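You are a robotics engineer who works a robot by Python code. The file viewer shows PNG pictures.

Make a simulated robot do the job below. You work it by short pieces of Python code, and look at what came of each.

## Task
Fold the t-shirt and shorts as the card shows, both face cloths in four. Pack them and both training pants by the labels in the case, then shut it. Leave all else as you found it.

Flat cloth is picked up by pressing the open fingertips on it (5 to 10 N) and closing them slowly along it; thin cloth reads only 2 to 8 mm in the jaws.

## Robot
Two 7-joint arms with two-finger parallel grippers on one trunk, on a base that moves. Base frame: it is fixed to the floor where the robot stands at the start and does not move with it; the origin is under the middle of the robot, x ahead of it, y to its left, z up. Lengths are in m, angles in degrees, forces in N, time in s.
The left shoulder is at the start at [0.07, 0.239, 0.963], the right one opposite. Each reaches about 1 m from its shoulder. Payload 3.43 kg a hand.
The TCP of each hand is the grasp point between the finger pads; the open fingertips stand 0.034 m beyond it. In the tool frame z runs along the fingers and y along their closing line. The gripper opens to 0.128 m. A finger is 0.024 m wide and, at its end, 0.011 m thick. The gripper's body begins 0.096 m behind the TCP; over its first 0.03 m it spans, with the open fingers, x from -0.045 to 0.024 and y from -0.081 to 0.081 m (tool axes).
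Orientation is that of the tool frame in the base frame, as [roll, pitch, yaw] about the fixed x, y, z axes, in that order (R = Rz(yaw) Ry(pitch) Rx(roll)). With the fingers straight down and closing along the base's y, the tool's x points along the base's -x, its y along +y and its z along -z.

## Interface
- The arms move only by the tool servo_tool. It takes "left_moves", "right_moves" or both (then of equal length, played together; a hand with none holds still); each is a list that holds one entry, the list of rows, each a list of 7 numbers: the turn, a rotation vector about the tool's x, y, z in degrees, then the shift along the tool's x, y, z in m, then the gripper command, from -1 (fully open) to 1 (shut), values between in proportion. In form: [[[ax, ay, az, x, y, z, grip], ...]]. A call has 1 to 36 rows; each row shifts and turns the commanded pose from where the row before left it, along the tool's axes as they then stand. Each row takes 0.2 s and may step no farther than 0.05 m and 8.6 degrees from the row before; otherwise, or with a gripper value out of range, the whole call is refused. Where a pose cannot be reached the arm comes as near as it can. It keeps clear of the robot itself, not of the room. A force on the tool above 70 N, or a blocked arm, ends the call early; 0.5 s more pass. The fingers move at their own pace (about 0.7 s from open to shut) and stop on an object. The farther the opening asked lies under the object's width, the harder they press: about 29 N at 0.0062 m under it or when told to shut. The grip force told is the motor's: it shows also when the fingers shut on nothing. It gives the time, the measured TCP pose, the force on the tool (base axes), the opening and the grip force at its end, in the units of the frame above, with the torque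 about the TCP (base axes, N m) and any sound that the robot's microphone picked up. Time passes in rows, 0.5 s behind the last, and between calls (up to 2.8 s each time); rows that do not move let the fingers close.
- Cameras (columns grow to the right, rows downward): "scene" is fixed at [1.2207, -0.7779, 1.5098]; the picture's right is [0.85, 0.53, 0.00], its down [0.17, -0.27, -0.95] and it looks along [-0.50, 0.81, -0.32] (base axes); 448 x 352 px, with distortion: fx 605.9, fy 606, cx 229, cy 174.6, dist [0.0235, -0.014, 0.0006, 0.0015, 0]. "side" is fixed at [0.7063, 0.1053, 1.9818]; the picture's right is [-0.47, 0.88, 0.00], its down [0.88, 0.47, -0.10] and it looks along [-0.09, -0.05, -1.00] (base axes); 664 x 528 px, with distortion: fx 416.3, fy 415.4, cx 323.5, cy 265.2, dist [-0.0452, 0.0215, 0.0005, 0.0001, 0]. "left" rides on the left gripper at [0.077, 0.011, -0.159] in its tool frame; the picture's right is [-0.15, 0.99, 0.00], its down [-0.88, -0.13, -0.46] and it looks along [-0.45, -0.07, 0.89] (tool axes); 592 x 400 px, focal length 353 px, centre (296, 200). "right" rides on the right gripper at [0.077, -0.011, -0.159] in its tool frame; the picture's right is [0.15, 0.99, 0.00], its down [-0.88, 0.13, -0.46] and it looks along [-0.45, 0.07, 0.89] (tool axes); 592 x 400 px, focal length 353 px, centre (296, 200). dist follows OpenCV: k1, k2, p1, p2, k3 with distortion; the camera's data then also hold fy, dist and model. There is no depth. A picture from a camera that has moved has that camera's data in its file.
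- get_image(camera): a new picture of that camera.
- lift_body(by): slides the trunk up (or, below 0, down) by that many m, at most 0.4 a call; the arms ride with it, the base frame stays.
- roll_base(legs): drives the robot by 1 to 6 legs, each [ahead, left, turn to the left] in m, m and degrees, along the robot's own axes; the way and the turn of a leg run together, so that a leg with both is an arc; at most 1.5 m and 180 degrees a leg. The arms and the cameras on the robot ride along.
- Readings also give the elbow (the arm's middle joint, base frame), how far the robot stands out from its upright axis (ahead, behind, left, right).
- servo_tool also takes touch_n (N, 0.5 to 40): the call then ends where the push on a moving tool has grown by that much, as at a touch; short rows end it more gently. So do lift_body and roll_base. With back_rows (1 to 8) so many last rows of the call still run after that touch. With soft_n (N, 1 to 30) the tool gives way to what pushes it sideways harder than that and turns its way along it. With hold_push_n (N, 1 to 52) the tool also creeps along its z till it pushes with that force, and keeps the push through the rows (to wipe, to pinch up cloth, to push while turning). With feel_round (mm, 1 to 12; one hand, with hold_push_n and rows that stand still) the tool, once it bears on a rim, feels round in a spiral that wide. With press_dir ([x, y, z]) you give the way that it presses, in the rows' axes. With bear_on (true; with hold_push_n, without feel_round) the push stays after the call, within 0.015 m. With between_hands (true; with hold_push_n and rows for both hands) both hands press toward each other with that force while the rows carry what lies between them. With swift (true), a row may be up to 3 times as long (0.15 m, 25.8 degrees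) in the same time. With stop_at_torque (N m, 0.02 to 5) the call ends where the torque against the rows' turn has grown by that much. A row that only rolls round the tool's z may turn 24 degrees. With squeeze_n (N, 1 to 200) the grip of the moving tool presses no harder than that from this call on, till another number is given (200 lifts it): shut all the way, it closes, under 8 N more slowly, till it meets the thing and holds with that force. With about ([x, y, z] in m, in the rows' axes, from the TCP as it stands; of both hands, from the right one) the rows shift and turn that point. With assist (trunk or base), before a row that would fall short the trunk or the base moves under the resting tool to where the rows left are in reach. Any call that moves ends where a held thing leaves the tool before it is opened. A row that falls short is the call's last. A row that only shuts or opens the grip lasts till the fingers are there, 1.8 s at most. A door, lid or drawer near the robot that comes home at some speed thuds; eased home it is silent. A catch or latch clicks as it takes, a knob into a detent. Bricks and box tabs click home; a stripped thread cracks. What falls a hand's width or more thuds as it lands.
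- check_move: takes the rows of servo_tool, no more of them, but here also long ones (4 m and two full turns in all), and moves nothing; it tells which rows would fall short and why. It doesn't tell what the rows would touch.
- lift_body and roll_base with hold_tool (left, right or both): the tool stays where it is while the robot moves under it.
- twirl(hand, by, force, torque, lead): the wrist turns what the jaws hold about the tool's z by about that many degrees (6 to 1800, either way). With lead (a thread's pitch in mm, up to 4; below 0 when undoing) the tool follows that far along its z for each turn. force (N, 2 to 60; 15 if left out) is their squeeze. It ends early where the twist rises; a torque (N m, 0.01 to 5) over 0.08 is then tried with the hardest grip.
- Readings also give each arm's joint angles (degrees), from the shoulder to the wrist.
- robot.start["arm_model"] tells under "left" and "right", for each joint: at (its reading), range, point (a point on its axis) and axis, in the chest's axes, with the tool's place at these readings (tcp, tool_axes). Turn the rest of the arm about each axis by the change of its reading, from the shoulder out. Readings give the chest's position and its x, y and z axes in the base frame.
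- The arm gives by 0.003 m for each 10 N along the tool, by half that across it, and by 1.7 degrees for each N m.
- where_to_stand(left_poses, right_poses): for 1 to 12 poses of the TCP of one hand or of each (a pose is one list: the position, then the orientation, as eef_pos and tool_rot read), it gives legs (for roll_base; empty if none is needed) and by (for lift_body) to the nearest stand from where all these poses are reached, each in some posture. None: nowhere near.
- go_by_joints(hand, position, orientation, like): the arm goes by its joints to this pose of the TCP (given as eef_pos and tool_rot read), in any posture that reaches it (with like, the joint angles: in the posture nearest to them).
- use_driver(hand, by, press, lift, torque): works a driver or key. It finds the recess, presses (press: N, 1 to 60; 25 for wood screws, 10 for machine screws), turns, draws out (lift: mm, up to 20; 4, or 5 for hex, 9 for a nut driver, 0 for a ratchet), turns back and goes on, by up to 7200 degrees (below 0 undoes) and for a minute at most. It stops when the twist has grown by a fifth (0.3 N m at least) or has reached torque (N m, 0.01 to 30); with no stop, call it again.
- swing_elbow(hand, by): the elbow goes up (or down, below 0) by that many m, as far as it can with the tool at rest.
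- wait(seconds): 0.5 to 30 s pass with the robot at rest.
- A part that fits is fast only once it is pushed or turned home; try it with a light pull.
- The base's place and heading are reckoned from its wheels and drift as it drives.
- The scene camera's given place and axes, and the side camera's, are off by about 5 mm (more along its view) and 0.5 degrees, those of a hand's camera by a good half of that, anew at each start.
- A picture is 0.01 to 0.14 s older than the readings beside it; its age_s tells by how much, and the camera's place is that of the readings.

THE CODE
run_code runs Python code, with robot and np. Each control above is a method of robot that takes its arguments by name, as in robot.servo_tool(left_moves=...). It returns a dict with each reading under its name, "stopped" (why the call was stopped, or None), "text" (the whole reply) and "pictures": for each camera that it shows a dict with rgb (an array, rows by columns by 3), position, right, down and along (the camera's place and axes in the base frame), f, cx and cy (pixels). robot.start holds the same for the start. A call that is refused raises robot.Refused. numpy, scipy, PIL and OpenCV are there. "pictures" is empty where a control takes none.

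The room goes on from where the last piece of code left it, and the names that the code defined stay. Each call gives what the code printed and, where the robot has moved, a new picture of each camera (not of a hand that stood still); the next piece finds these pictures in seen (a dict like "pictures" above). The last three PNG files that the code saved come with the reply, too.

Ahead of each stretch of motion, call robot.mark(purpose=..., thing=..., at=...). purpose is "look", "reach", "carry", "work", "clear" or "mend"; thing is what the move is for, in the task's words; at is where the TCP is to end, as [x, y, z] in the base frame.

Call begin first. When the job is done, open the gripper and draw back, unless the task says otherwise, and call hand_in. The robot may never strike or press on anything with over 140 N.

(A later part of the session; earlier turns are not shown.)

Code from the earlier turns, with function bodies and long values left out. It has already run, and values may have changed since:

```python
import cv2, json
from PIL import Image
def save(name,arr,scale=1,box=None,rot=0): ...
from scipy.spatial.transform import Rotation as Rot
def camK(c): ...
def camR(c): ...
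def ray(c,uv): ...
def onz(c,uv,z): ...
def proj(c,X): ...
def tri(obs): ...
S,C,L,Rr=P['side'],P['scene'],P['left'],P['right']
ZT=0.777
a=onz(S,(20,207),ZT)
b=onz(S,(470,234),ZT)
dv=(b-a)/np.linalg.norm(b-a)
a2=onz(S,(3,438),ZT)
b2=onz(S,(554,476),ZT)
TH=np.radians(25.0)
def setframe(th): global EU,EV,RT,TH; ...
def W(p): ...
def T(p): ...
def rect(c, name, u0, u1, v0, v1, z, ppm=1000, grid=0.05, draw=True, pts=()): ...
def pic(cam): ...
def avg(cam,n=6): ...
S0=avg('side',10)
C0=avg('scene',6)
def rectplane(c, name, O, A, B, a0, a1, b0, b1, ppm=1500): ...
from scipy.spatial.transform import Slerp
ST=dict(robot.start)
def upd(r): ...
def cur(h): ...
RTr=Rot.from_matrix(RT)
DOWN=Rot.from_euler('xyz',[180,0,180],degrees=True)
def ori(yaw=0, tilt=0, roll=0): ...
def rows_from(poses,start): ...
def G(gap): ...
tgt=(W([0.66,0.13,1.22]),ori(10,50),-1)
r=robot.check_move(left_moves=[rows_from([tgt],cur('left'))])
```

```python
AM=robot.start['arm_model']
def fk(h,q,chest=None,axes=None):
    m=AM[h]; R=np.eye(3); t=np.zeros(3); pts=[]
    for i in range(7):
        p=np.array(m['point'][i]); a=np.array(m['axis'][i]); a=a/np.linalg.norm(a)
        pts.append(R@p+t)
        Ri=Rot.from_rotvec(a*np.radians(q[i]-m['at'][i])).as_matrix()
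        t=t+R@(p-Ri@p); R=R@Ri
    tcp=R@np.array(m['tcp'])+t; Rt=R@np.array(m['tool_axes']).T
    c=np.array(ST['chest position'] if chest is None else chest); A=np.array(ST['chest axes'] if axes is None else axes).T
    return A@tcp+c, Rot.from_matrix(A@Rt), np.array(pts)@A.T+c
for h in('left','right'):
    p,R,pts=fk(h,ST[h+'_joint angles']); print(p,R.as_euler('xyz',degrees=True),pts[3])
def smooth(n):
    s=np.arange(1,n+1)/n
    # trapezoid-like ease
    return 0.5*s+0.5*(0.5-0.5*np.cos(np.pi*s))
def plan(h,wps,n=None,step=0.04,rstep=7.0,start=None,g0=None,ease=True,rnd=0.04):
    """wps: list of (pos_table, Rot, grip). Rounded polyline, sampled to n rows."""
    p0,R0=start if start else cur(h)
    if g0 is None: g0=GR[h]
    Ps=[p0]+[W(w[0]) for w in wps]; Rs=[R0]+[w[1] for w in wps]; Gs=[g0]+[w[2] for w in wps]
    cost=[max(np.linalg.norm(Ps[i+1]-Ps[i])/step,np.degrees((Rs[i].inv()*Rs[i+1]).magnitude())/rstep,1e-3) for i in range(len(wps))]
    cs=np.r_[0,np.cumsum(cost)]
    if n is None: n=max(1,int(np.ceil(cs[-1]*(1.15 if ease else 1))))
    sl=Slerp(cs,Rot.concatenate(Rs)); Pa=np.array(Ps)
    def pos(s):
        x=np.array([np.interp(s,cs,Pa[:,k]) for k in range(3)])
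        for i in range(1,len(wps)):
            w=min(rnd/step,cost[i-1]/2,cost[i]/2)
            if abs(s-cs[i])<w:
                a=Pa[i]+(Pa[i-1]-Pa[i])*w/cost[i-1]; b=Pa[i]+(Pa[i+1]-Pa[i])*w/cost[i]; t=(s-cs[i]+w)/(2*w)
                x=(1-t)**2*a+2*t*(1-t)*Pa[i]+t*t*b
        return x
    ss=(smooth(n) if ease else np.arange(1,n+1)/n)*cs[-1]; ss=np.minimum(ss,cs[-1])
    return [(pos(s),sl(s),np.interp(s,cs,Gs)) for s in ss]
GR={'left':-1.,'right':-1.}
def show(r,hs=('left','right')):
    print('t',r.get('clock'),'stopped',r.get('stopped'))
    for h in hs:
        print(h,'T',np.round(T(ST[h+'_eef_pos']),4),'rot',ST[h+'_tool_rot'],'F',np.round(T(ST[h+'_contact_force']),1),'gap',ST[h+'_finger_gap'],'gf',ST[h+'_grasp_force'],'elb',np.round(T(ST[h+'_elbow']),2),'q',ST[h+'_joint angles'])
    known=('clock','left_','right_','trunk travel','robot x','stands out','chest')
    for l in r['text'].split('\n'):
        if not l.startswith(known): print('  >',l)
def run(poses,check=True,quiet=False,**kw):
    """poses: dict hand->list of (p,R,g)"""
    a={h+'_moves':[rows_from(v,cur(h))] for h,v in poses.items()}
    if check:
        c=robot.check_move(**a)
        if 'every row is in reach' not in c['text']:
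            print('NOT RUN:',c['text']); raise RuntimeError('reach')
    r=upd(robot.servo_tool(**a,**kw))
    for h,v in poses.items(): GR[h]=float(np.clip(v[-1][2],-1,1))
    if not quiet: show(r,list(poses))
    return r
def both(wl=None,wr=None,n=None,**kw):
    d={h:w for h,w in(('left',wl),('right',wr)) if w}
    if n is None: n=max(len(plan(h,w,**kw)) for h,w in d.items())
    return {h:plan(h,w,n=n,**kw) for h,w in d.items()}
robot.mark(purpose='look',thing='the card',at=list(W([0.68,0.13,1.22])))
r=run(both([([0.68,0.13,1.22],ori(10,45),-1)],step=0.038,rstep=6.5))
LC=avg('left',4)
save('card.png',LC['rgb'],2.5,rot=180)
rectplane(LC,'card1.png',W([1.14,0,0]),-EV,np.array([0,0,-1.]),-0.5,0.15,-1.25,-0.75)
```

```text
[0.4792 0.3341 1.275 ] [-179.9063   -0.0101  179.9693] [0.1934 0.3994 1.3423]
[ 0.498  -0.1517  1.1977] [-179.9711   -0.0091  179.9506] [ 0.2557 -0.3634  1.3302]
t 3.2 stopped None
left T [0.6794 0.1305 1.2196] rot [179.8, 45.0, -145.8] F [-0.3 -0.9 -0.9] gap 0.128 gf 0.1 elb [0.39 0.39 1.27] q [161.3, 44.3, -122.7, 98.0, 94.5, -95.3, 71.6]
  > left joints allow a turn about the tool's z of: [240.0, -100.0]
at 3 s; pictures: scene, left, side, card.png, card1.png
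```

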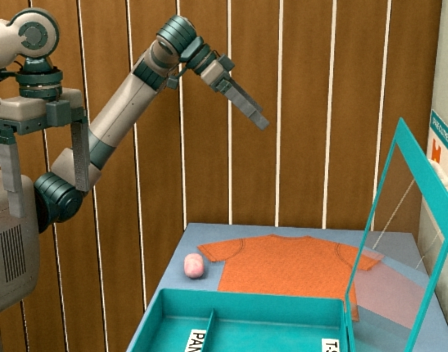

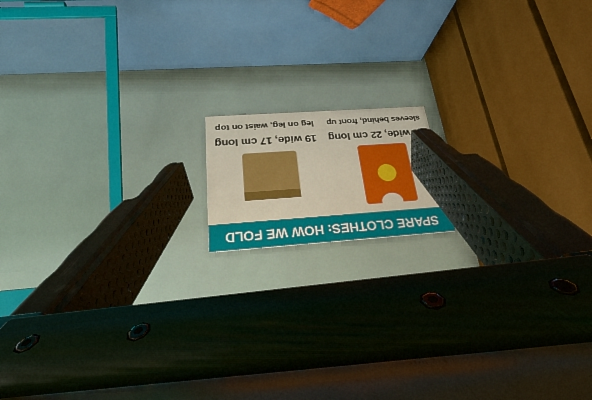

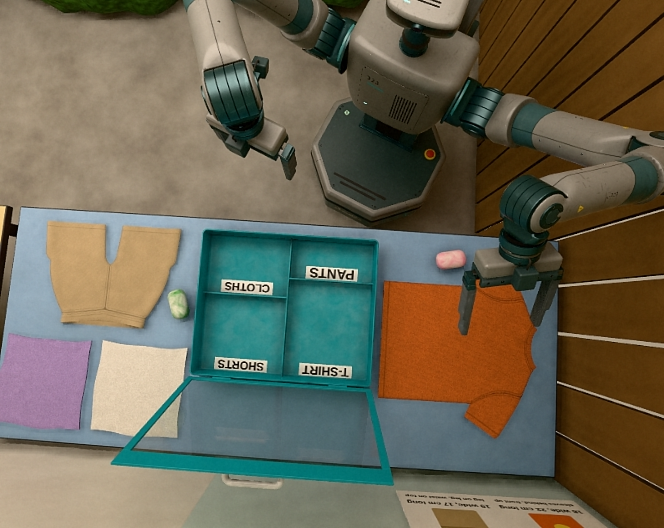

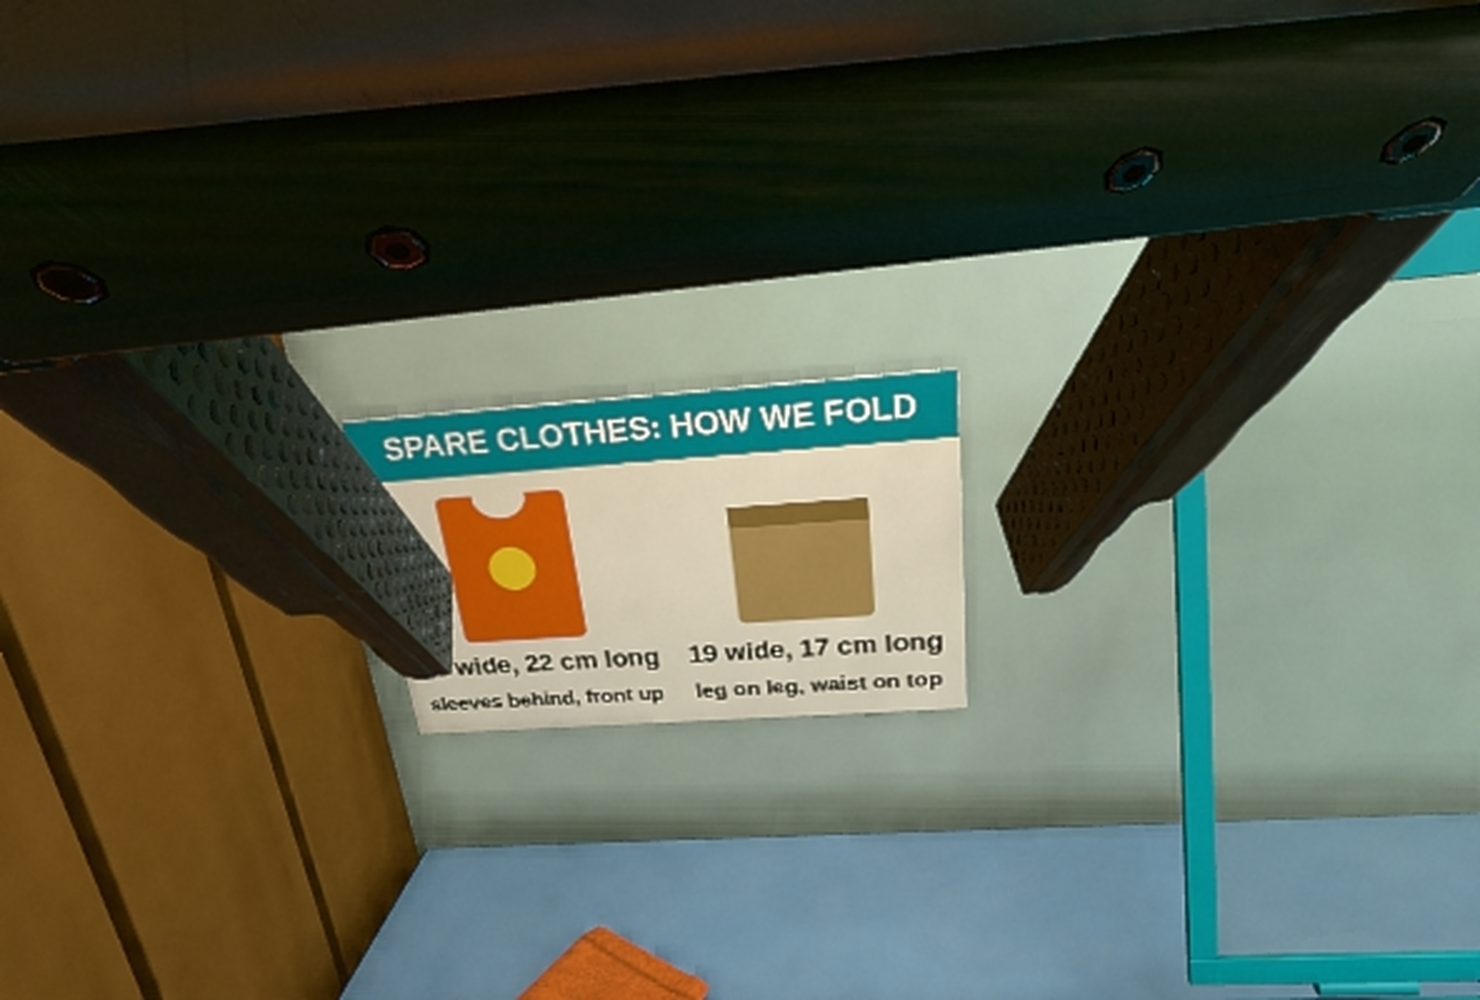

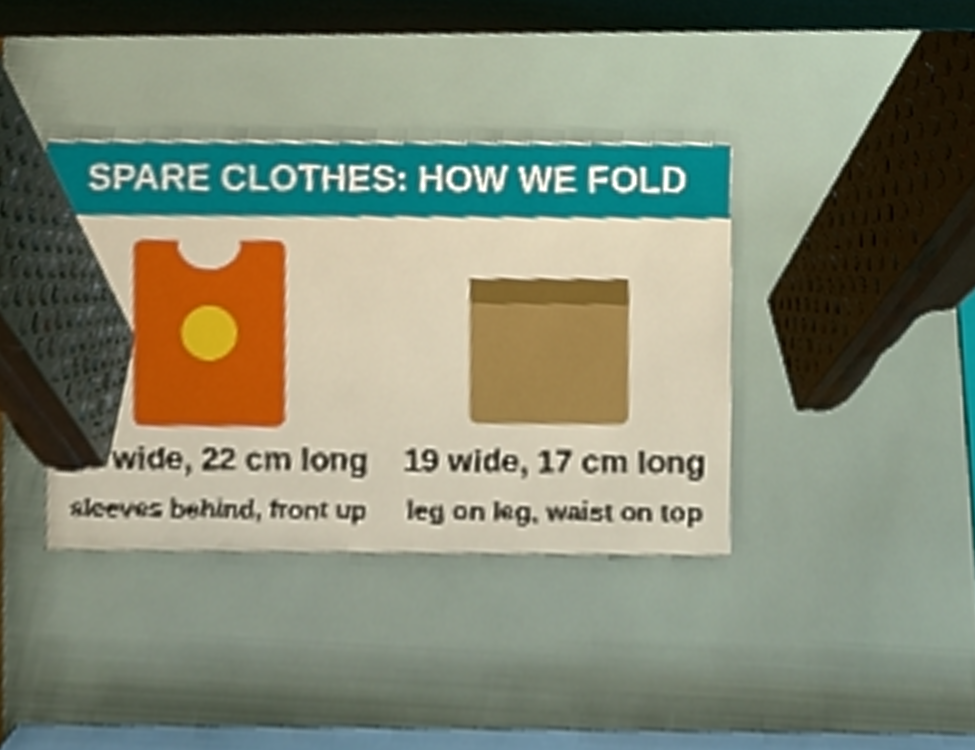

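```python
for uv in[(90,138),(126,128),(524,10)]: print('leg foot',T(onz(Rr,uv,0)))
for uv in[(311,150),(330,198),(372,217),(421,203),(443,157),(430,112)]: print('base',onz(S0,uv,0.25),onz(S0,uv,0.2))
print(T(tri([(S0,(554,476)),(LC,(425,60)),(L,(591,203))])[0]))
print('lid corner',T(tri([(S0,(393,484.5)),(C0,(400.5,117))])[0]))
print('lid hinge corner',T(tri([(S0,(372.5,390)),(LC,(116,7)),(C0,(347,294))])[0]))
rect(S0,'top.png',0.42,1.16,-1.2,-0.5,ZT,ppm=1500)
save('legs.png',Rr['rgb'],5,(0,80,220,240))
for st in [(0.27,-0.8),(0.29,-0.83)]:
  for h,p in [('left',(1.07,-0.61)),('right',(1.07,-0.8)),('left',(1.07,-0.89)),('right',(1.07,-1.08))]:
    sh=np.array([st[0]+0.069,st[1]+(0.239 if h=='left' else -0.239),0.963])
    print(st,h,p,[round(float(np.linalg.norm(np.array([p[0]-0.27*np.sin(np.radians(t)),p[1],ZT+0.27*np.cos(np.radians(t))])-sh)),3) for t in(0,10,20,30)])
```

```text
leg foot [ 0.4921 -1.2253  0.    ]
leg foot [ 0.4953 -1.0684  0.    ]
leg foot [0.5022 0.4245 0.    ]
base [ 0.1396 -0.2593  0.25  ] [ 0.1232 -0.2698  0.2   ]
base [ 0.2886 -0.087   0.25  ] [ 0.2765 -0.0925  0.2   ]
base [0.2773 0.1086 0.25  ] [0.2649 0.1087 0.2   ]
base [0.1243 0.2646 0.25  ] [0.1075 0.2692 0.2   ]
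base [-0.1033  0.2574  0.25  ] [-0.1267  0.2618  0.2   ]
base [-0.2602  0.1167  0.25  ] [-0.2881  0.117   0.2   ]
[1.118  0.4766 0.7898]
lid corner [ 0.9729 -0.0604  1.2519]
lid hinge corner [ 0.8932 -0.0564  0.865 ]
(0.27, -0.8) left (1.07, -0.61) [0.737, 0.691, 0.644, 0.6]
(0.27, -0.8) right (1.07, -0.8) [0.774, 0.729, 0.685, 0.644]
(0.27, -0.8) left (1.07, -0.89) [0.806, 0.763, 0.722, 0.682]
(0.27, -0.8) right (1.07, -1.08) [0.737, 0.69, 0.644, 0.599]
(0.29, -0.83) left (1.07, -0.61) [0.716, 0.669, 0.623, 0.578]
(0.29, -0.83) right (1.07, -0.8) [0.765, 0.721, 0.678, 0.638]
(0.29, -0.83) left (1.07, -0.89) [0.776, 0.733, 0.69, 0.651]
(0.29, -0.83) right (1.07, -1.08) [0.716, 0.669, 0.622, 0.578]
at 3 s; pictures: top.png, legs.png
```

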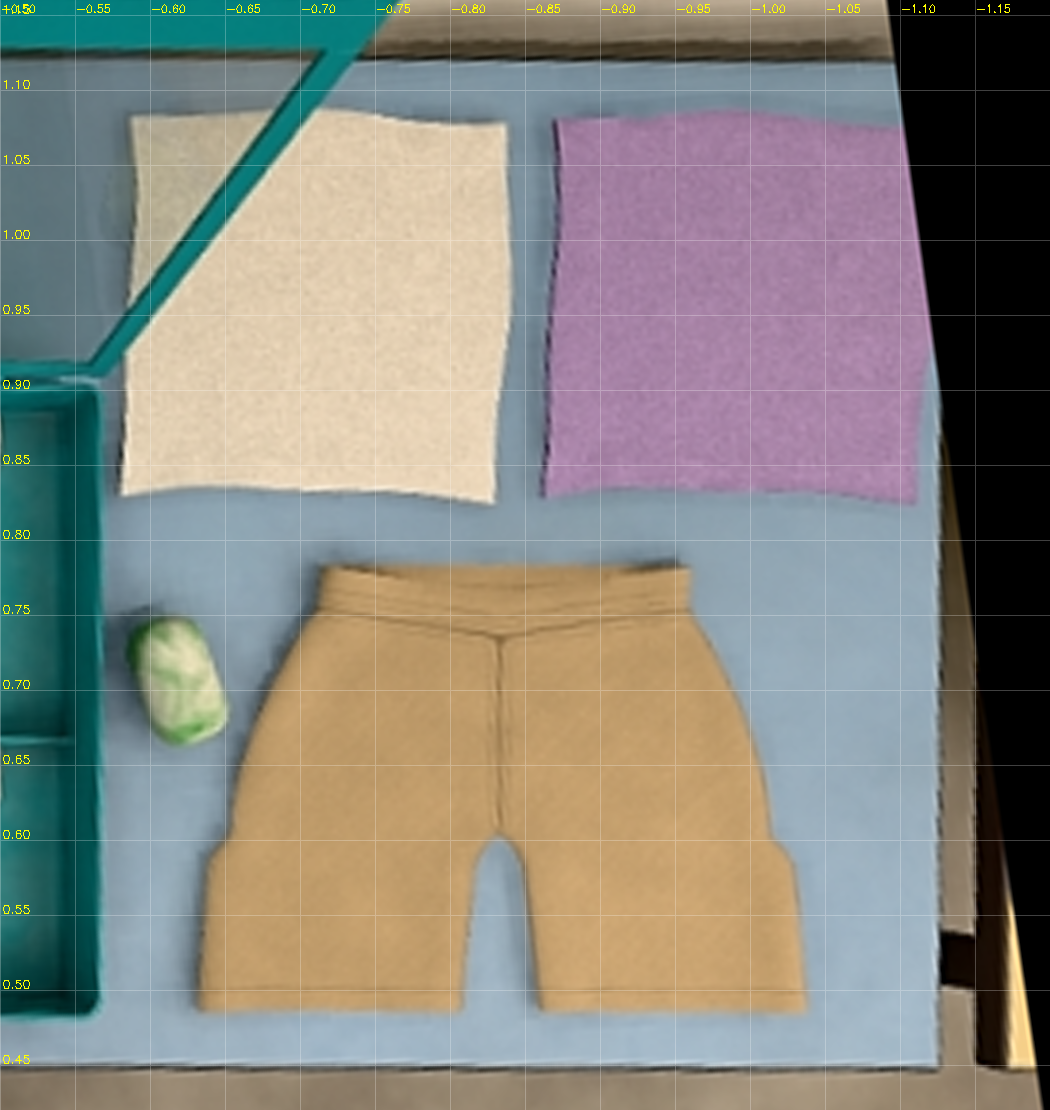

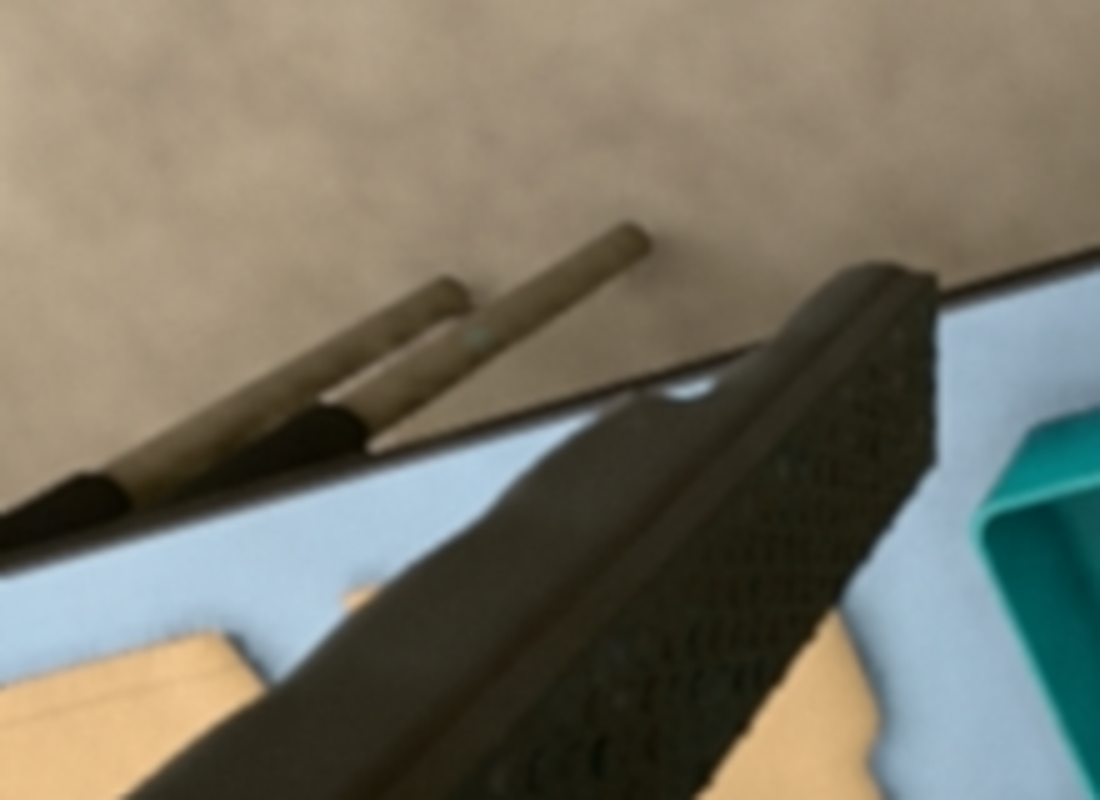

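```python
def fkfull(h,q,c,A):
    m=AM[h]; R=np.eye(3); t=np.zeros(3); pts=[];axs=[]
    for i in range(7):
        p=np.array(m['point'][i]); a=np.array(m['axis'][i]); a=a/np.linalg.norm(a)
        pts.append(R@p+t); axs.append(R@a)
        Ri=cv2.Rodrigues(a*np.radians(q[i]-m['at'][i]))[0]
        t=t+R@(p-Ri@p); R=R@Ri
    tcp=R@np.array(m['tcp'])+t; Rt=R@np.array(m['tool_axes']).T
    return A@tcp+c, A@Rt, np.array(pts)@A.T+c, np.array(axs)@A.T
RNG=np.array(AM['left']['range']); MID=RNG.mean(1); HALF=(RNG[:,1]-RNG[:,0])/2
def ik(h,q,p,R,c,A,iters=8,k=0.0):
    q=np.array(q,float); Rm=R.as_matrix()
    for it in range(iters):
        tp,tR,pts,axs=fkfull(h,q,c,A)
        e=np.r_[p-tp,0.3*Rot.from_matrix(Rm@tR.T).as_rotvec()]
        J=np.vstack([np.cross(axs,tp-pts).T,0.3*axs.T])
        Ji=J.T@np.linalg.inv(J@J.T+1e-4*np.eye(6))
        x=(q-MID)/HALF
        g=-k*x**3 if it<iters-3 else 0*x
        dq=Ji@e+(np.eye(7)-Ji@J)@g
        q=np.clip(q+np.degrees(dq*min(1,0.3/(np.abs(dq).max()+1e-9))),RNG[:,0],RNG[:,1])
    tp,tR,pts,axs=fkfull(h,q,c,A)
    return q,np.linalg.norm(p-tp),np.degrees(Rot.from_matrix(Rm@tR.T).magnitude()),pts
c0=np.array(robot.start['chest position']);A0=np.array(robot.start['chest axes']).T
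st0=(np.array(robot.start['left_eef_pos']),Rot.from_euler('xyz',robot.start['left_tool_rot'],degrees=True))
ps=plan('left',[([0.68,0.13,1.22],ori(10,45),-1)],step=0.038,rstep=6.5,start=st0)
for k in(0,0.01,0.03,0.1):
    q=robot.start['left_joint angles']
    for p,R,g in ps: q,e,er,pts=ik('left',q,p,R,c0,A0,k=k)
    print(k,np.round(q),round(e,4),np.round(T(pts[3]),2))
print(ST['left_joint angles'])
def segd(a,b,c,d):
    s=np.linspace(0,1,12)[:,None]; X=a+s*(b-a); Y=c+s*(d-c)
    return np.linalg.norm(X[:,None]-Y[None],axis=2).min()
def stand(u,v,hd,lift):
    return W([u,v,0.964+lift]), (RTr*Rot.from_euler('z',hd,degrees=True)).as_matrix()
def tcp_from_tip(tip,R): return np.array(tip,float)-0.034*T(R.as_matrix()[:,2])
def simtwo(stn,paths,q0=None,k=0.01,verbose=False):
    c,A=stand(*stn); q={h:np.array(ST[h+'_joint angles']) if q0 is None else q0[h] for h in paths}
    st={}
    for h in paths:
        tp,tR,_,_=fkfull(h,q[h],c,A); st[h]=(tp,Rot.from_matrix(tR))
    out=[]
    nw=len(list(paths.values())[0])
    for j in range(nw):
        n=max(len(plan(h,[paths[h][j]],start=st[h])) for h in paths)
        pl={h:plan(h,[paths[h][j]],start=st[h],n=n) for h in paths}
        worst=0;dmin=9;lim=0
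        for i in range(n):
            PT={}
            for h in paths:
                q[h],e,er,pts=ik(h,q[h],pl[h][i][0],pl[h][i][1],c,A,iters=6,k=k); worst=max(worst,e+er/200); PT[h]=[pts[1],pts[3],pts[5],pl[h][i][0]]
                lim=max(lim,np.abs((q[h]-MID)/HALF).max())
            if len(paths)==2:
                dmin=min([dmin]+[segd(PT['left'][a],PT['left'][a+1],PT['right'][b],PT['right'][b+1]) for a in range(3) for b in range(3)])
        for h in paths: st[h]=pl[h][-1][:2]
        out.append((worst,dmin,lim))
        if verbose: print(j,'err %.3f d %.2f lim %.2f'%(worst,dmin,lim),*[(h[0],np.round(q[h]).astype(int).tolist(),np.round(T(PT[h][1]),2).tolist()) for h in paths])
    return np.array(out),q
def wp(tip,R,g=0): return (tcp_from_tip(tip,R),R,g)
paths={'left':[wp([0.765,-0.95,0.80],ori(-90,-15)),wp([0.765,-0.83,0.90],ori(-90,5)),wp([0.765,-0.715,0.79],ori(-90,30))],
       'right':[wp([0.51,-1.03,0.80],ori(-90,-15)),wp([0.51,-0.83,0.95],ori(-90,5)),wp([0.51,-0.635,0.79],ori(-90,30))]}
for stn in[(0.15,-0.65,-20,0.2),(0.2,-0.68,-20,0.3),(0.22,-0.7,-10,0.3),(0.22,-0.7,0,0.3),(0.2,-0.68,-30,0.35)]:
    print(stn); simtwo(stn,paths,verbose=True)
```

```text
0 [ 170.   38. -140.   97.  103.  -84.   70.] 0.0046 [0.34 0.38 1.3 ]
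0.01 [ 169.   39. -137.   97.  101.  -85.   70.] 0.0 [0.35 0.38 1.3 ]
0.03 [ 158.   46. -117.   97.   92.  -99.   72.] 0.0 [0.41 0.39 1.25]
0.1 [ 142.   48.  -94.   97.   83. -112.   71.] 0.0 [0.46 0.38 1.21]
[161.3, 44.3, -122.7, 98.0, 94.5, -95.3, 71.6]
(0.15, -0.65, -20, 0.2)
0 err 0.002 d 0.26 lim 1.00 ('l', [88, -15, -112, 38, 101, -90, -18], [0.63, -0.72, 1.14]) ('r', [117, 43, -147, 121, -75, 38, -53], [0.32, -1.27, 1.29])
1 err 0.000 d 0.25 lim 1.00 ('l', [99, 21, -102, 90, 98, -76, -2], [0.72, -0.47, 1.22]) ('r', [133, 9, -125, 130, -67, 52, -12], [0.43, -1.05, 1.44])
2 err 0.096 d 0.20 lim 1.00 ('l', [81, 49, -100, 108, 85, -47, -12], [0.68, -0.26, 1.11]) ('r', [98, -23, -117, 96, -79, 88, 12], [0.56, -0.85, 1.2])
(0.2, -0.68, -20, 0.3)
0 err 0.005 d 0.27 lim 1.00 ('l', [82, -10, -116, 54, 97, -81, -6], [0.7, -0.72, 1.19]) ('r', [101, 44, -145, 125, -103, 34, -32], [0.39, -1.31, 1.3])
1 err 0.000 d 0.26 lim 0.97 ('l', [93, 23, -109, 101, 88, -67, 8], [0.78, -0.48, 1.27]) ('r', [109, 7, -117, 137, -92, 64, 15], [0.56, -1.09, 1.39])
2 err 0.100 d 0.21 lim 1.00 ('l', [75, 51, -109, 111, 71, -35, -5], [0.72, -0.28, 1.18]) ('r', [70, -23, -117, 91, -99, 102, 18], [0.58, -0.87, 1.12])
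(0.22, -0.7, -10, 0.3)
0 err 0.004 d 0.26 lim 1.00 ('l', [81, -21, -116, 48, 96, -82, -10], [0.68, -0.72, 1.19]) ('r', [97, 61, -143, 135, -118, 42, -22], [0.4, -1.35, 1.27])
1 err 0.060 d 0.23 lim 1.00 ('l', [92, 13, -107, 98, 89, -68, 5], [0.76, -0.48, 1.27]) ('r', [102, 14, -112, 144, -96, 74, 30], [0.64, -1.09, 1.34])
2 err 0.059 d 0.20 lim 1.00 ('l', [74, 41, -107, 108, 74, -39, -11], [0.7, -0.28, 1.16]) ('r', [75, -23, -120, 95, -92, 96, 27], [0.64, -0.82, 1.15])
(0.22, -0.7, 0, 0.3)
0 err 0.184 d 0.25 lim 1.00 ('l', [74, -23, -110, 35, 86, -87, -19], [0.65, -0.66, 1.15]) ('r', [97, 79, -145, 139, -122, 46, -23], [0.39, -1.36, 1.25])
1 err 0.149 d 0.19 lim 1.00 ('l', [83, 3, -95, 89, 83, -79, -3], [0.71, -0.47, 1.21]) ('r', [99, 23, -111, 144, -98, 78, 39], [0.69, -1.08, 1.32])
2 err 0.065 d 0.19 lim 1.00 ('l', [65, 30, -93, 100, 77, -51, -22], [0.64, -0.28, 1.1]) ('r', [79, -21, -122, 100, -88, 90, 33], [0.67, -0.76, 1.17])
(0.2, -0.68, -30, 0.35)
0 err 0.008 d 0.27 lim 1.00 ('l', [80, 2, -118, 62, 95, -75, 1], [0.74, -0.73, 1.23]) ('r', [96, 27, -146, 113, -96, 27, -39], [0.39, -1.27, 1.33])
1 err 0.000 d 0.26 lim 0.99 ('l', [91, 35, -114, 108, 82, -62, 15], [0.81, -0.5, 1.3]) ('r', [106, -4, -121, 129, -96, 60, 9], [0.53, -1.08, 1.42])
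2 err 0.149 d 0.22 lim 1.00 ('l', [71, 60, -115, 112, 59, -27, 5], [0.75, -0.31, 1.22]) ('r', [53, -23, -117, 82, -118, 112, 4], [0.49, -0.9, 1.07])
at 3 s; pictures: none, as the robot has not moved
```

```python
import time
def simfast(stn,paths,q0=None,k=0.04,sub=3,first=8):
    c,A=stand(*stn); q={h:np.array(ST[h+'_joint angles']) if q0 is None else q0[h] for h in paths}
    st={}
    for h in paths:
        tp,tR,_,_=fkfull(h,q[h],c,A); st[h]=(tp,Rot.from_matrix(tR))
    nw=len(list(paths.values())[0]); worst=0;dmin=9;lim=0;log=[]
    for j in range(nw):
        n=first if j==0 else sub
        pl={h:plan(h,[paths[h][j]],start=st[h],n=n,ease=False) for h in paths}
        for i in range(n):
            PT={}
            for h in paths:
                q[h],e,er,pts=ik(h,q[h],pl[h][i][0],pl[h][i][1],c,A,iters=8,k=k); PT[h]=[pts[1],pts[3],pts[5],pl[h][i][0]]
                if j or i==n-1: worst=max(worst,e+er/200); lim=max(lim,np.abs((q[h]-MID)/HALF).max())
            if len(paths)==2 and (j or i==n-1):
                dmin=min([dmin]+[segd(PT['left'][a],PT['left'][a+1],PT['right'][b],PT['right'][b+1]) for a in range(3) for b in range(3)])
        for h in paths: st[h]=pl[h][-1][:2]
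        log.append([(h[0],np.round(q[h]).astype(int).tolist(),np.round(T(PT[h][1]),2).tolist()) for h in paths])
    return worst,dmin,lim,log,q
paths={'left':[wp([0.765,-0.95,0.78],ori(-90,-25)),wp([0.765,-0.83,0.90],ori(-90,0)),wp([0.765,-0.715,0.79],ori(-90,25))],
       'right':[wp([0.51,-1.03,0.78],ori(-90,-25)),wp([0.51,-0.83,0.95],ori(-90,0)),wp([0.51,-0.635,0.79],ori(-90,25))]}
rng=np.random.default_rng(0); res=[]; t0=time.time()
while time.time()-t0<45:
    stn=(rng.uniform(0.0,0.25),rng.uniform(-0.85,-0.45),rng.uniform(-45,10),rng.uniform(0,0.45))
    w,d,l,log,_=simfast(stn,paths); res.append((w,d,l,stn,log))
res.sort(key=lambda r:r[0]*5+r[2]+max(0,0.2-r[1])*3)
print(len(res))
for r_ in res[:8]:
    print(np.round(r_[:3],3),np.round(r_[3],2)); [print('   ',x) for x in r_[4]]
```

```text
348
[0.01  0.163 1.   ] [  0.22  -0.55 -33.95   0.04]
    [('l', [95, -18, -107, 25, 102, -111, -16], [0.65, -0.75, 1.03]), ('r', [113, 52, -119, 107, -54, 71, -81], [0.19, -1.21, 1.1])]
    [('l', [108, 23, -91, 90, 107, -96, 12], [0.8, -0.5, 1.13]), ('r', [134, 26, -103, 123, -52, 77, -36], [0.29, -1.08, 1.28])]
    [('l', [93, 55, -88, 126, 88, -68, 16], [0.82, -0.27, 1.02]), ('r', [132, -23, -104, 118, -62, 73, 1], [0.49, -0.79, 1.25])]
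[0.061 0.2   1.   ] [  0.16  -0.61 -26.28   0.14]
    [('l', [87, -20, -110, 21, 97, -104, -24], [0.6, -0.76, 1.07]), ('r', [105, 51, -123, 110, -62, 57, -73], [0.22, -1.27, 1.16])]
    [('l', [100, 22, -94, 88, 99, -90, 2], [0.74, -0.49, 1.17]), ('r', [126, 20, -109, 125, -64, 68, -22], [0.37, -1.11, 1.33])]
    [('l', [82, 53, -90, 114, 84, -61, -3], [0.72, -0.27, 1.06]), ('r', [111, -23, -111, 105, -74, 81, 8], [0.52, -0.84, 1.22])]
[0.058 0.192 1.   ] [  0.17  -0.54 -40.62   0.05]
    [('l', [94, -10, -108, 22, 101, -111, -20], [0.63, -0.76, 1.03]), ('r', [108, 36, -116, 92, -50, 72, -87], [0.18, -1.17, 1.11])]
    [('l', [108, 31, -93, 89, 105, -96, 8], [0.78, -0.5, 1.13]), ('r', [132, 15, -105, 111, -52, 76, -46], [0.25, -1.04, 1.28])]
    [('l', [92, 64, -89, 122, 89, -67, 9], [0.78, -0.26, 1.02]), ('r', [129, -23, -105, 108, -65, 76, -8], [0.42, -0.82, 1.25])]
[0.064 0.246 1.   ] [  0.22  -0.65 -26.06   0.45]
    [('l', [63, -17, -117, 23, 89, -82, -15], [0.64, -0.75, 1.21]), ('r', [70, 43, -127, 95, -80, 31, -78], [0.33, -1.27, 1.28])]
    [('l', [76, 21, -108, 92, 75, -68, 12], [0.8, -0.52, 1.3]), ('r', [80, 16, -117, 130, -117, 74, 5], [0.51, -1.15, 1.33])]
    [('l', [56, 46, -104, 99, 55, -34, 3], [0.75, -0.32, 1.23]), ('r', [53, -23, -127, 82, -119, 95, 8], [0.52, -0.85, 1.16])]
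[0.071 0.25  1.   ] [  0.21  -0.59 -31.33   0.42]
    [('l', [66, -16, -115, 19, 91, -85, -16], [0.62, -0.74, 1.21]), ('r', [72, 41, -123, 87, -70, 41, -91], [0.28, -1.22, 1.26])]
    [('l', [78, 22, -106, 89, 79, -70, 12], [0.8, -0.52, 1.29]), ('r', [91, 16, -122, 128, -110, 65, -5], [0.45, -1.13, 1.37])]
    [('l', [58, 47, -102, 101, 54, -37, 9], [0.77, -0.31, 1.21]), ('r', [61, -23, -129, 89, -115, 92, 7], [0.52, -0.84, 1.18])]
[0.073 0.254 1.   ] [  0.23  -0.57 -33.63   0.43]
    [('l', [65, -16, -115, 19, 91, -84, -14], [0.63, -0.73, 1.21]), ('r', [70, 40, -122, 83, -68, 42, -96], [0.28, -1.19, 1.27])]
    [('l', [77, 22, -107, 89, 77, -69, 16], [0.82, -0.52, 1.3]), ('r', [89, 18, -123, 128, -113, 65, -8], [0.44, -1.12, 1.37])]
    [('l', [56, 46, -103, 101, 48, -37, 16], [0.79, -0.32, 1.21]), ('r', [60, -23, -131, 91, -118, 91, 7], [0.52, -0.83, 1.18])]
[0.075 0.206 1.   ] [  0.17  -0.69 -17.93   0.3 ]
    [('l', [72, -23, -115, 16, 89, -92, -27], [0.59, -0.78, 1.13]), ('r', [89, 52, -132, 115, -86, 35, -56], [0.33, -1.33, 1.24])]
    [('l', [87, 20, -100, 92, 87, -79, 1], [0.74, -0.5, 1.24]), ('r', [103, 15, -112, 134, -94, 68, 10], [0.53, -1.14, 1.35])]
    [('l', [68, 47, -96, 105, 75, -49, -14], [0.68, -0.29, 1.14]), ('r', [77, -23, -119, 91, -96, 92, 15], [0.57, -0.87, 1.16])]
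[0.064 0.179 1.   ] [  0.16  -0.73 -10.43   0.11]
    [('l', [92, -23, -109, 36, 98, -103, -22], [0.61, -0.77, 1.08]), ('r', [114, 66, -129, 134, -77, 51, -44], [0.3, -1.39, 1.14])]
    [('l', [102, 15, -93, 88, 101, -90, -7], [0.69, -0.5, 1.16]), ('r', [128, 20, -103, 131, -61, 69, 1], [0.49, -1.15, 1.33])]
    [('l', [83, 45, -87, 108, 93, -66, -18], [0.64, -0.29, 1.04]), ('r', [111, -23, -110, 97, -66, 84, 14], [0.57, -0.85, 1.2])]
at 3 s; pictures: none, as the robot has not moved
```

```python
paths={'left':[wp([0.765,-0.94,0.78],ori(-90,0)),wp([0.765,-0.83,0.90],ori(-90,12)),wp([0.765,-0.725,0.79],ori(-90,25))],
       'right':[wp([0.52,-1.025,0.78],ori(-90,0)),wp([0.52,-0.83,0.95],ori(-90,12)),wp([0.52,-0.645,0.79],ori(-90,25))]}
rng=np.random.default_rng(1); res=[]; t0=time.time()
while time.time()-t0<50:
    stn=(rng.uniform(-0.05,0.22),rng.uniform(-0.7,-0.35),rng.uniform(-40,10),rng.uniform(0,0.35))
    w,d,l,log,_=simfast(stn,paths); res.append((w,d,l,stn,log))
res.sort(key=lambda r:r[0]*5+r[2]+max(0,0.2-r[1])*3)
print(len(res))
for r_ in res[:10]:
    print(np.round(r_[:3],3),np.round(r_[3],2)); [print('   ',x) for x in r_[4]]
```

```text
360
[0.    0.245 0.882] [  0.2   -0.47 -31.97   0.15]
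    [('l', [87, -11, -101, 37, 97, -82, -10], [0.67, -0.62, 1.09]), ('r', [108, 47, -128, 108, -85, 63, -66], [0.23, -1.12, 1.2])]
    [('l', [96, 18, -92, 86, 94, -78, 10], [0.79, -0.44, 1.16]), ('r', [122, 28, -111, 127, -75, 80, -30], [0.33, -1.03, 1.32])]
    [('l', [82, 39, -93, 110, 75, -61, 15], [0.81, -0.28, 1.07]), ('r', [107, -13, -116, 122, -87, 81, 8], [0.53, -0.81, 1.22])]
[0.    0.234 0.887] [  0.2   -0.48 -30.31   0.12]
    [('l', [90, -10, -100, 41, 98, -84, -9], [0.68, -0.61, 1.08]), ('r', [113, 49, -128, 112, -83, 66, -64], [0.23, -1.13, 1.18])]
    [('l', [98, 18, -91, 86, 96, -80, 9], [0.78, -0.44, 1.15]), ('r', [126, 27, -109, 127, -70, 82, -29], [0.33, -1.04, 1.31])]
    [('l', [85, 40, -91, 111, 79, -63, 13], [0.8, -0.28, 1.05]), ('r', [112, -13, -114, 122, -81, 79, 7], [0.53, -0.81, 1.23])]
[0.    0.223 0.888] [  0.2   -0.48 -34.16   0.04]
    [('l', [97, -3, -98, 50, 102, -88, -4], [0.71, -0.61, 1.05]), ('r', [119, 44, -124, 109, -74, 72, -68], [0.21, -1.11, 1.15])]
    [('l', [105, 21, -89, 86, 102, -86, 10], [0.79, -0.44, 1.11]), ('r', [134, 24, -106, 119, -61, 85, -39], [0.28, -1.01, 1.27])]
    [('l', [92, 45, -88, 115, 87, -68, 16], [0.82, -0.28, 1.02]), ('r', [125, -13, -108, 121, -70, 77, -2], [0.48, -0.8, 1.23])]
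[0.    0.2   0.914] [  0.19  -0.55 -26.75   0.01]
    [('l', [101, -3, -97, 58, 103, -89, -4], [0.71, -0.61, 1.05]), ('r', [126, 49, -125, 120, -72, 74, -55], [0.23, -1.19, 1.13])]
    [('l', [108, 20, -87, 87, 105, -88, 5], [0.76, -0.44, 1.1]), ('r', [138, 23, -104, 119, -53, 87, -30], [0.33, -1.05, 1.27])]
    [('l', [95, 44, -86, 114, 93, -71, 8], [0.78, -0.27, 1.0]), ('r', [130, -16, -105, 116, -60, 78, 0], [0.49, -0.81, 1.22])]
[0.    0.21  0.926] [  0.17  -0.54 -26.34   0.1 ]
    [('l', [93, -7, -100, 48, 99, -84, -10], [0.68, -0.61, 1.08]), ('r', [116, 48, -128, 117, -82, 66, -55], [0.25, -1.18, 1.18])]
    [('l', [100, 19, -90, 86, 99, -82, 3], [0.75, -0.44, 1.14]), ('r', [129, 23, -108, 124, -65, 82, -25], [0.35, -1.05, 1.31])]
    [('l', [86, 41, -89, 110, 85, -64, 5], [0.76, -0.27, 1.04]), ('r', [116, -17, -112, 116, -74, 79, 6], [0.52, -0.81, 1.23])]
[0.    0.22  0.927] [  0.12  -0.57 -20.93   0.18]
    [('l', [85, -17, -101, 26, 96, -81, -26], [0.59, -0.65, 1.1]), ('r', [109, 46, -132, 114, -89, 60, -48], [0.28, -1.2, 1.22])]
    [('l', [93, 15, -91, 78, 94, -78, -7], [0.7, -0.44, 1.16]), ('r', [120, 21, -112, 124, -75, 79, -17], [0.39, -1.06, 1.33])]
    [('l', [78, 36, -89, 97, 84, -61, -9], [0.69, -0.28, 1.07]), ('r', [103, -17, -117, 106, -82, 82, 6], [0.52, -0.82, 1.22])]
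[0.    0.216 0.931] [  0.16  -0.6  -16.36   0.2 ]
    [('l', [84, -14, -103, 43, 95, -78, -16], [0.64, -0.63, 1.12]), ('r', [107, 53, -134, 125, -99, 59, -36], [0.33, -1.24, 1.23])]
    [('l', [92, 14, -93, 85, 93, -76, -3], [0.72, -0.44, 1.18]), ('r', [117, 23, -110, 133, -78, 79, -3], [0.47, -1.08, 1.34])]
    [('l', [77, 35, -92, 101, 81, -59, -7], [0.7, -0.28, 1.08]), ('r', [98, -17, -118, 109, -84, 83, 16], [0.58, -0.81, 1.21])]
[0.    0.221 0.943] [  0.13  -0.5  -36.74   0.02]
    [('l', [98, 0, -98, 38, 101, -91, -15], [0.64, -0.62, 1.04]), ('r', [117, 30, -122, 95, -67, 72, -73], [0.2, -1.09, 1.14])]
    [('l', [106, 26, -88, 77, 102, -89, -1], [0.73, -0.45, 1.09]), ('r', [133, 13, -107, 102, -59, 86, -48], [0.25, -0.97, 1.26])]
    [('l', [93, 50, -85, 106, 92, -71, 3], [0.75, -0.28, 1.0]), ('r', [126, -18, -109, 105, -67, 80, -17], [0.4, -0.79, 1.21])]
[0.    0.217 0.953] [  0.21  -0.63 -16.09   0.32]
    [('l', [76, -11, -109, 53, 88, -69, -7], [0.69, -0.63, 1.17]), ('r', [90, 50, -136, 125, -121, 54, -21], [0.4, -1.26, 1.26])]
    [('l', [84, 17, -101, 95, 82, -66, 6], [0.76, -0.44, 1.24]), ('r', [96, 18, -112, 139, -98, 84, 15], [0.58, -1.09, 1.32])]
    [('l', [68, 36, -99, 103, 68, -48, -2], [0.73, -0.29, 1.14]), ('r', [76, -19, -122, 104, -100, 90, 22], [0.62, -0.82, 1.18])]
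[0.    0.238 0.955] [  0.17  -0.54 -26.79   0.34]
    [('l', [70, -19, -104, 15, 92, -70, -28], [0.59, -0.67, 1.16]), ('r', [90, 39, -133, 103, -102, 48, -48], [0.31, -1.17, 1.28])]
    [('l', [82, 19, -99, 84, 83, -66, 4], [0.75, -0.44, 1.24]), ('r', [100, 19, -117, 127, -99, 77, -9], [0.44, -1.07, 1.36])]
    [('l', [66, 37, -96, 96, 68, -47, 0], [0.73, -0.3, 1.15]), ('r', [78, -17, -125, 101, -105, 87, 8], [0.54, -0.83, 1.2])]
at 3 s; pictures: none, as the robot has not moved
```

```python
w,d,l,log,_=simfast((0.18,-0.52,-26,0.15),paths); print(w,d,l); [print(x) for x in log]
def leg_to(u,v,hd):
    x,y,th=ST['robot x, y, heading']; tgt=W([u,v,0])[:2]; dth=hd+24.5-th
    d=Rot.from_euler('z',-th,degrees=True).apply([tgt[0]-x,tgt[1]-y,0])[:2]
    a=np.radians(dth)
    V=np.eye(2) if abs(a)<1e-6 else np.array([[np.sin(a),-(1-np.cos(a))],[1-np.cos(a),np.sin(a)]])/a
    al=np.linalg.solve(V,d); return [float(al[0]),float(al[1]),float(dth)]
lg=leg_to(0.18,-0.52,-26); print(lg)
robot.mark(purpose='reach',thing='shorts',at=list(W([0.6,-0.86,1.35])))
r=upd(robot.lift_body(by=0.15)); show(r)
r=upd(robot.roll_base(legs=[lg])); show(r); print(ST['robot x, y, heading'],T(ST['chest position']))
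```

```text
3.90382156811917e-10 0.22716512050260643 0.907501277382957
[('l', [88, -11, -101, 42, 97, -82, -11], [0.67, -0.62, 1.1]), ('r', [111, 50, -130, 116, -88, 63, -55], [0.25, -1.17, 1.2])]
[('l', [96, 17, -92, 86, 95, -79, 5], [0.76, -0.44, 1.16]), ('r', [123, 26, -110, 129, -73, 80, -21], [0.37, -1.06, 1.32])]
[('l', [82, 38, -91, 108, 79, -61, 7], [0.77, -0.27, 1.06]), ('r', [107, -15, -115, 118, -82, 80, 11], [0.55, -0.81, 1.22])]
[0.38121548074690426, -0.39646111750103835, -1.4]
t 5.7 stopped None
left T [0.6796 0.131  1.3689] rot [179.8, 45.0, -145.8] F [-0.8 -0.8 -1.6] gap 0.128 gf 0.0 elb [0.39 0.39 1.42] q [161.4, 44.4, -122.8, 98.1, 94.5, -95.3, 71.7]
right T [ 0.3922 -0.3447  1.347 ] rot [-179.8, -0.2, -180.0] F [-0.2 -0.  -0.1] gap 0.128 gf 0.0 elb [ 0.08 -0.44  1.48] q [155.7, 20.4, -123.9, 77.1, -32.2, 103.1, -135.7]
t 9.3 stopped None
left T [ 0.8482 -0.4107  1.3692] rot [179.8, 45.0, -146.8] F [ 0.3 -0.6 -1.1] gap 0.128 gf 0.0 elb [ 0.56 -0.14  1.42] q [161.4, 44.3, -122.7, 98.1, 94.6, -95.4, 71.7]
right T [ 0.5532 -0.8809  1.3475] rot [-179.9, -0.2, 179.0] F [-0.1  0.  -0.1] gap 0.128 gf 0.0 elb [ 0.24 -0.97  1.48] q [155.7, 20.4, -123.9, 77.0, -32.2, 103.2, -135.8]
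[0.3737, -0.4122, -0.7] [ 0.1687 -0.5298  1.1141]
at 9 s; pictures: scene, right, left, side
```

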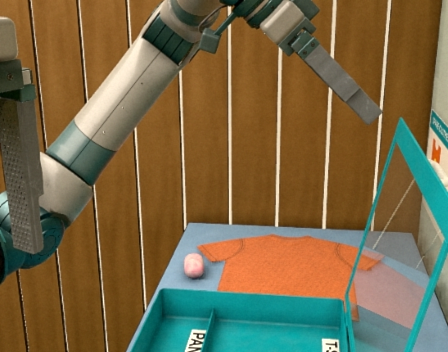

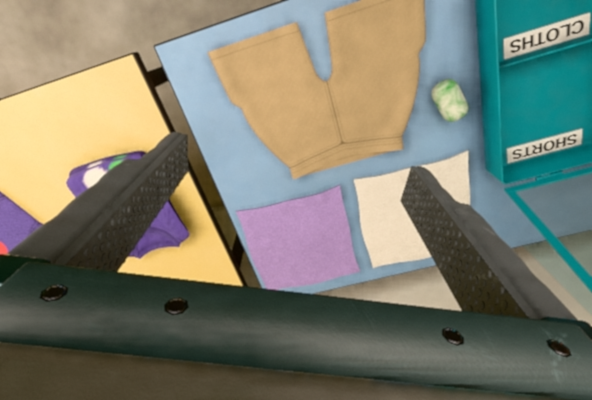

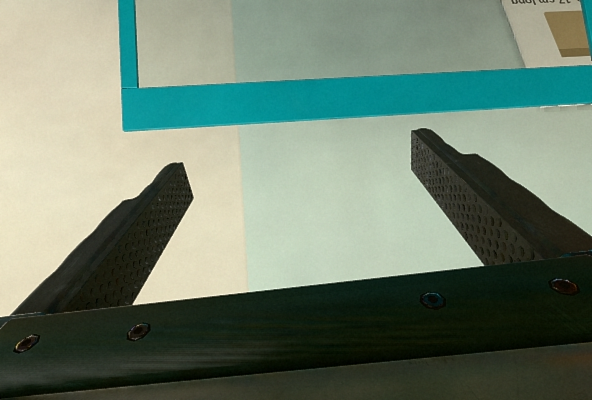

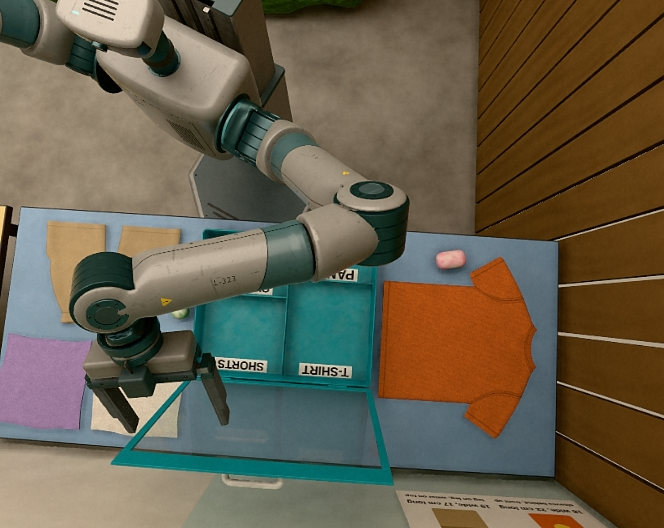

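```python
R1=avg('right',6); L1=avg('left',2)
save('r.png',R1['rgb'],2.5,rot=180)
rect(R1,'top.png',0.38,1.2,-1.75,-0.35,ZT,ppm=1100)
save('pink.png',L['rgb'],8,(270,0,360,70))
```

```text
at 9 s; pictures: r.png, top.png, pink.png
```

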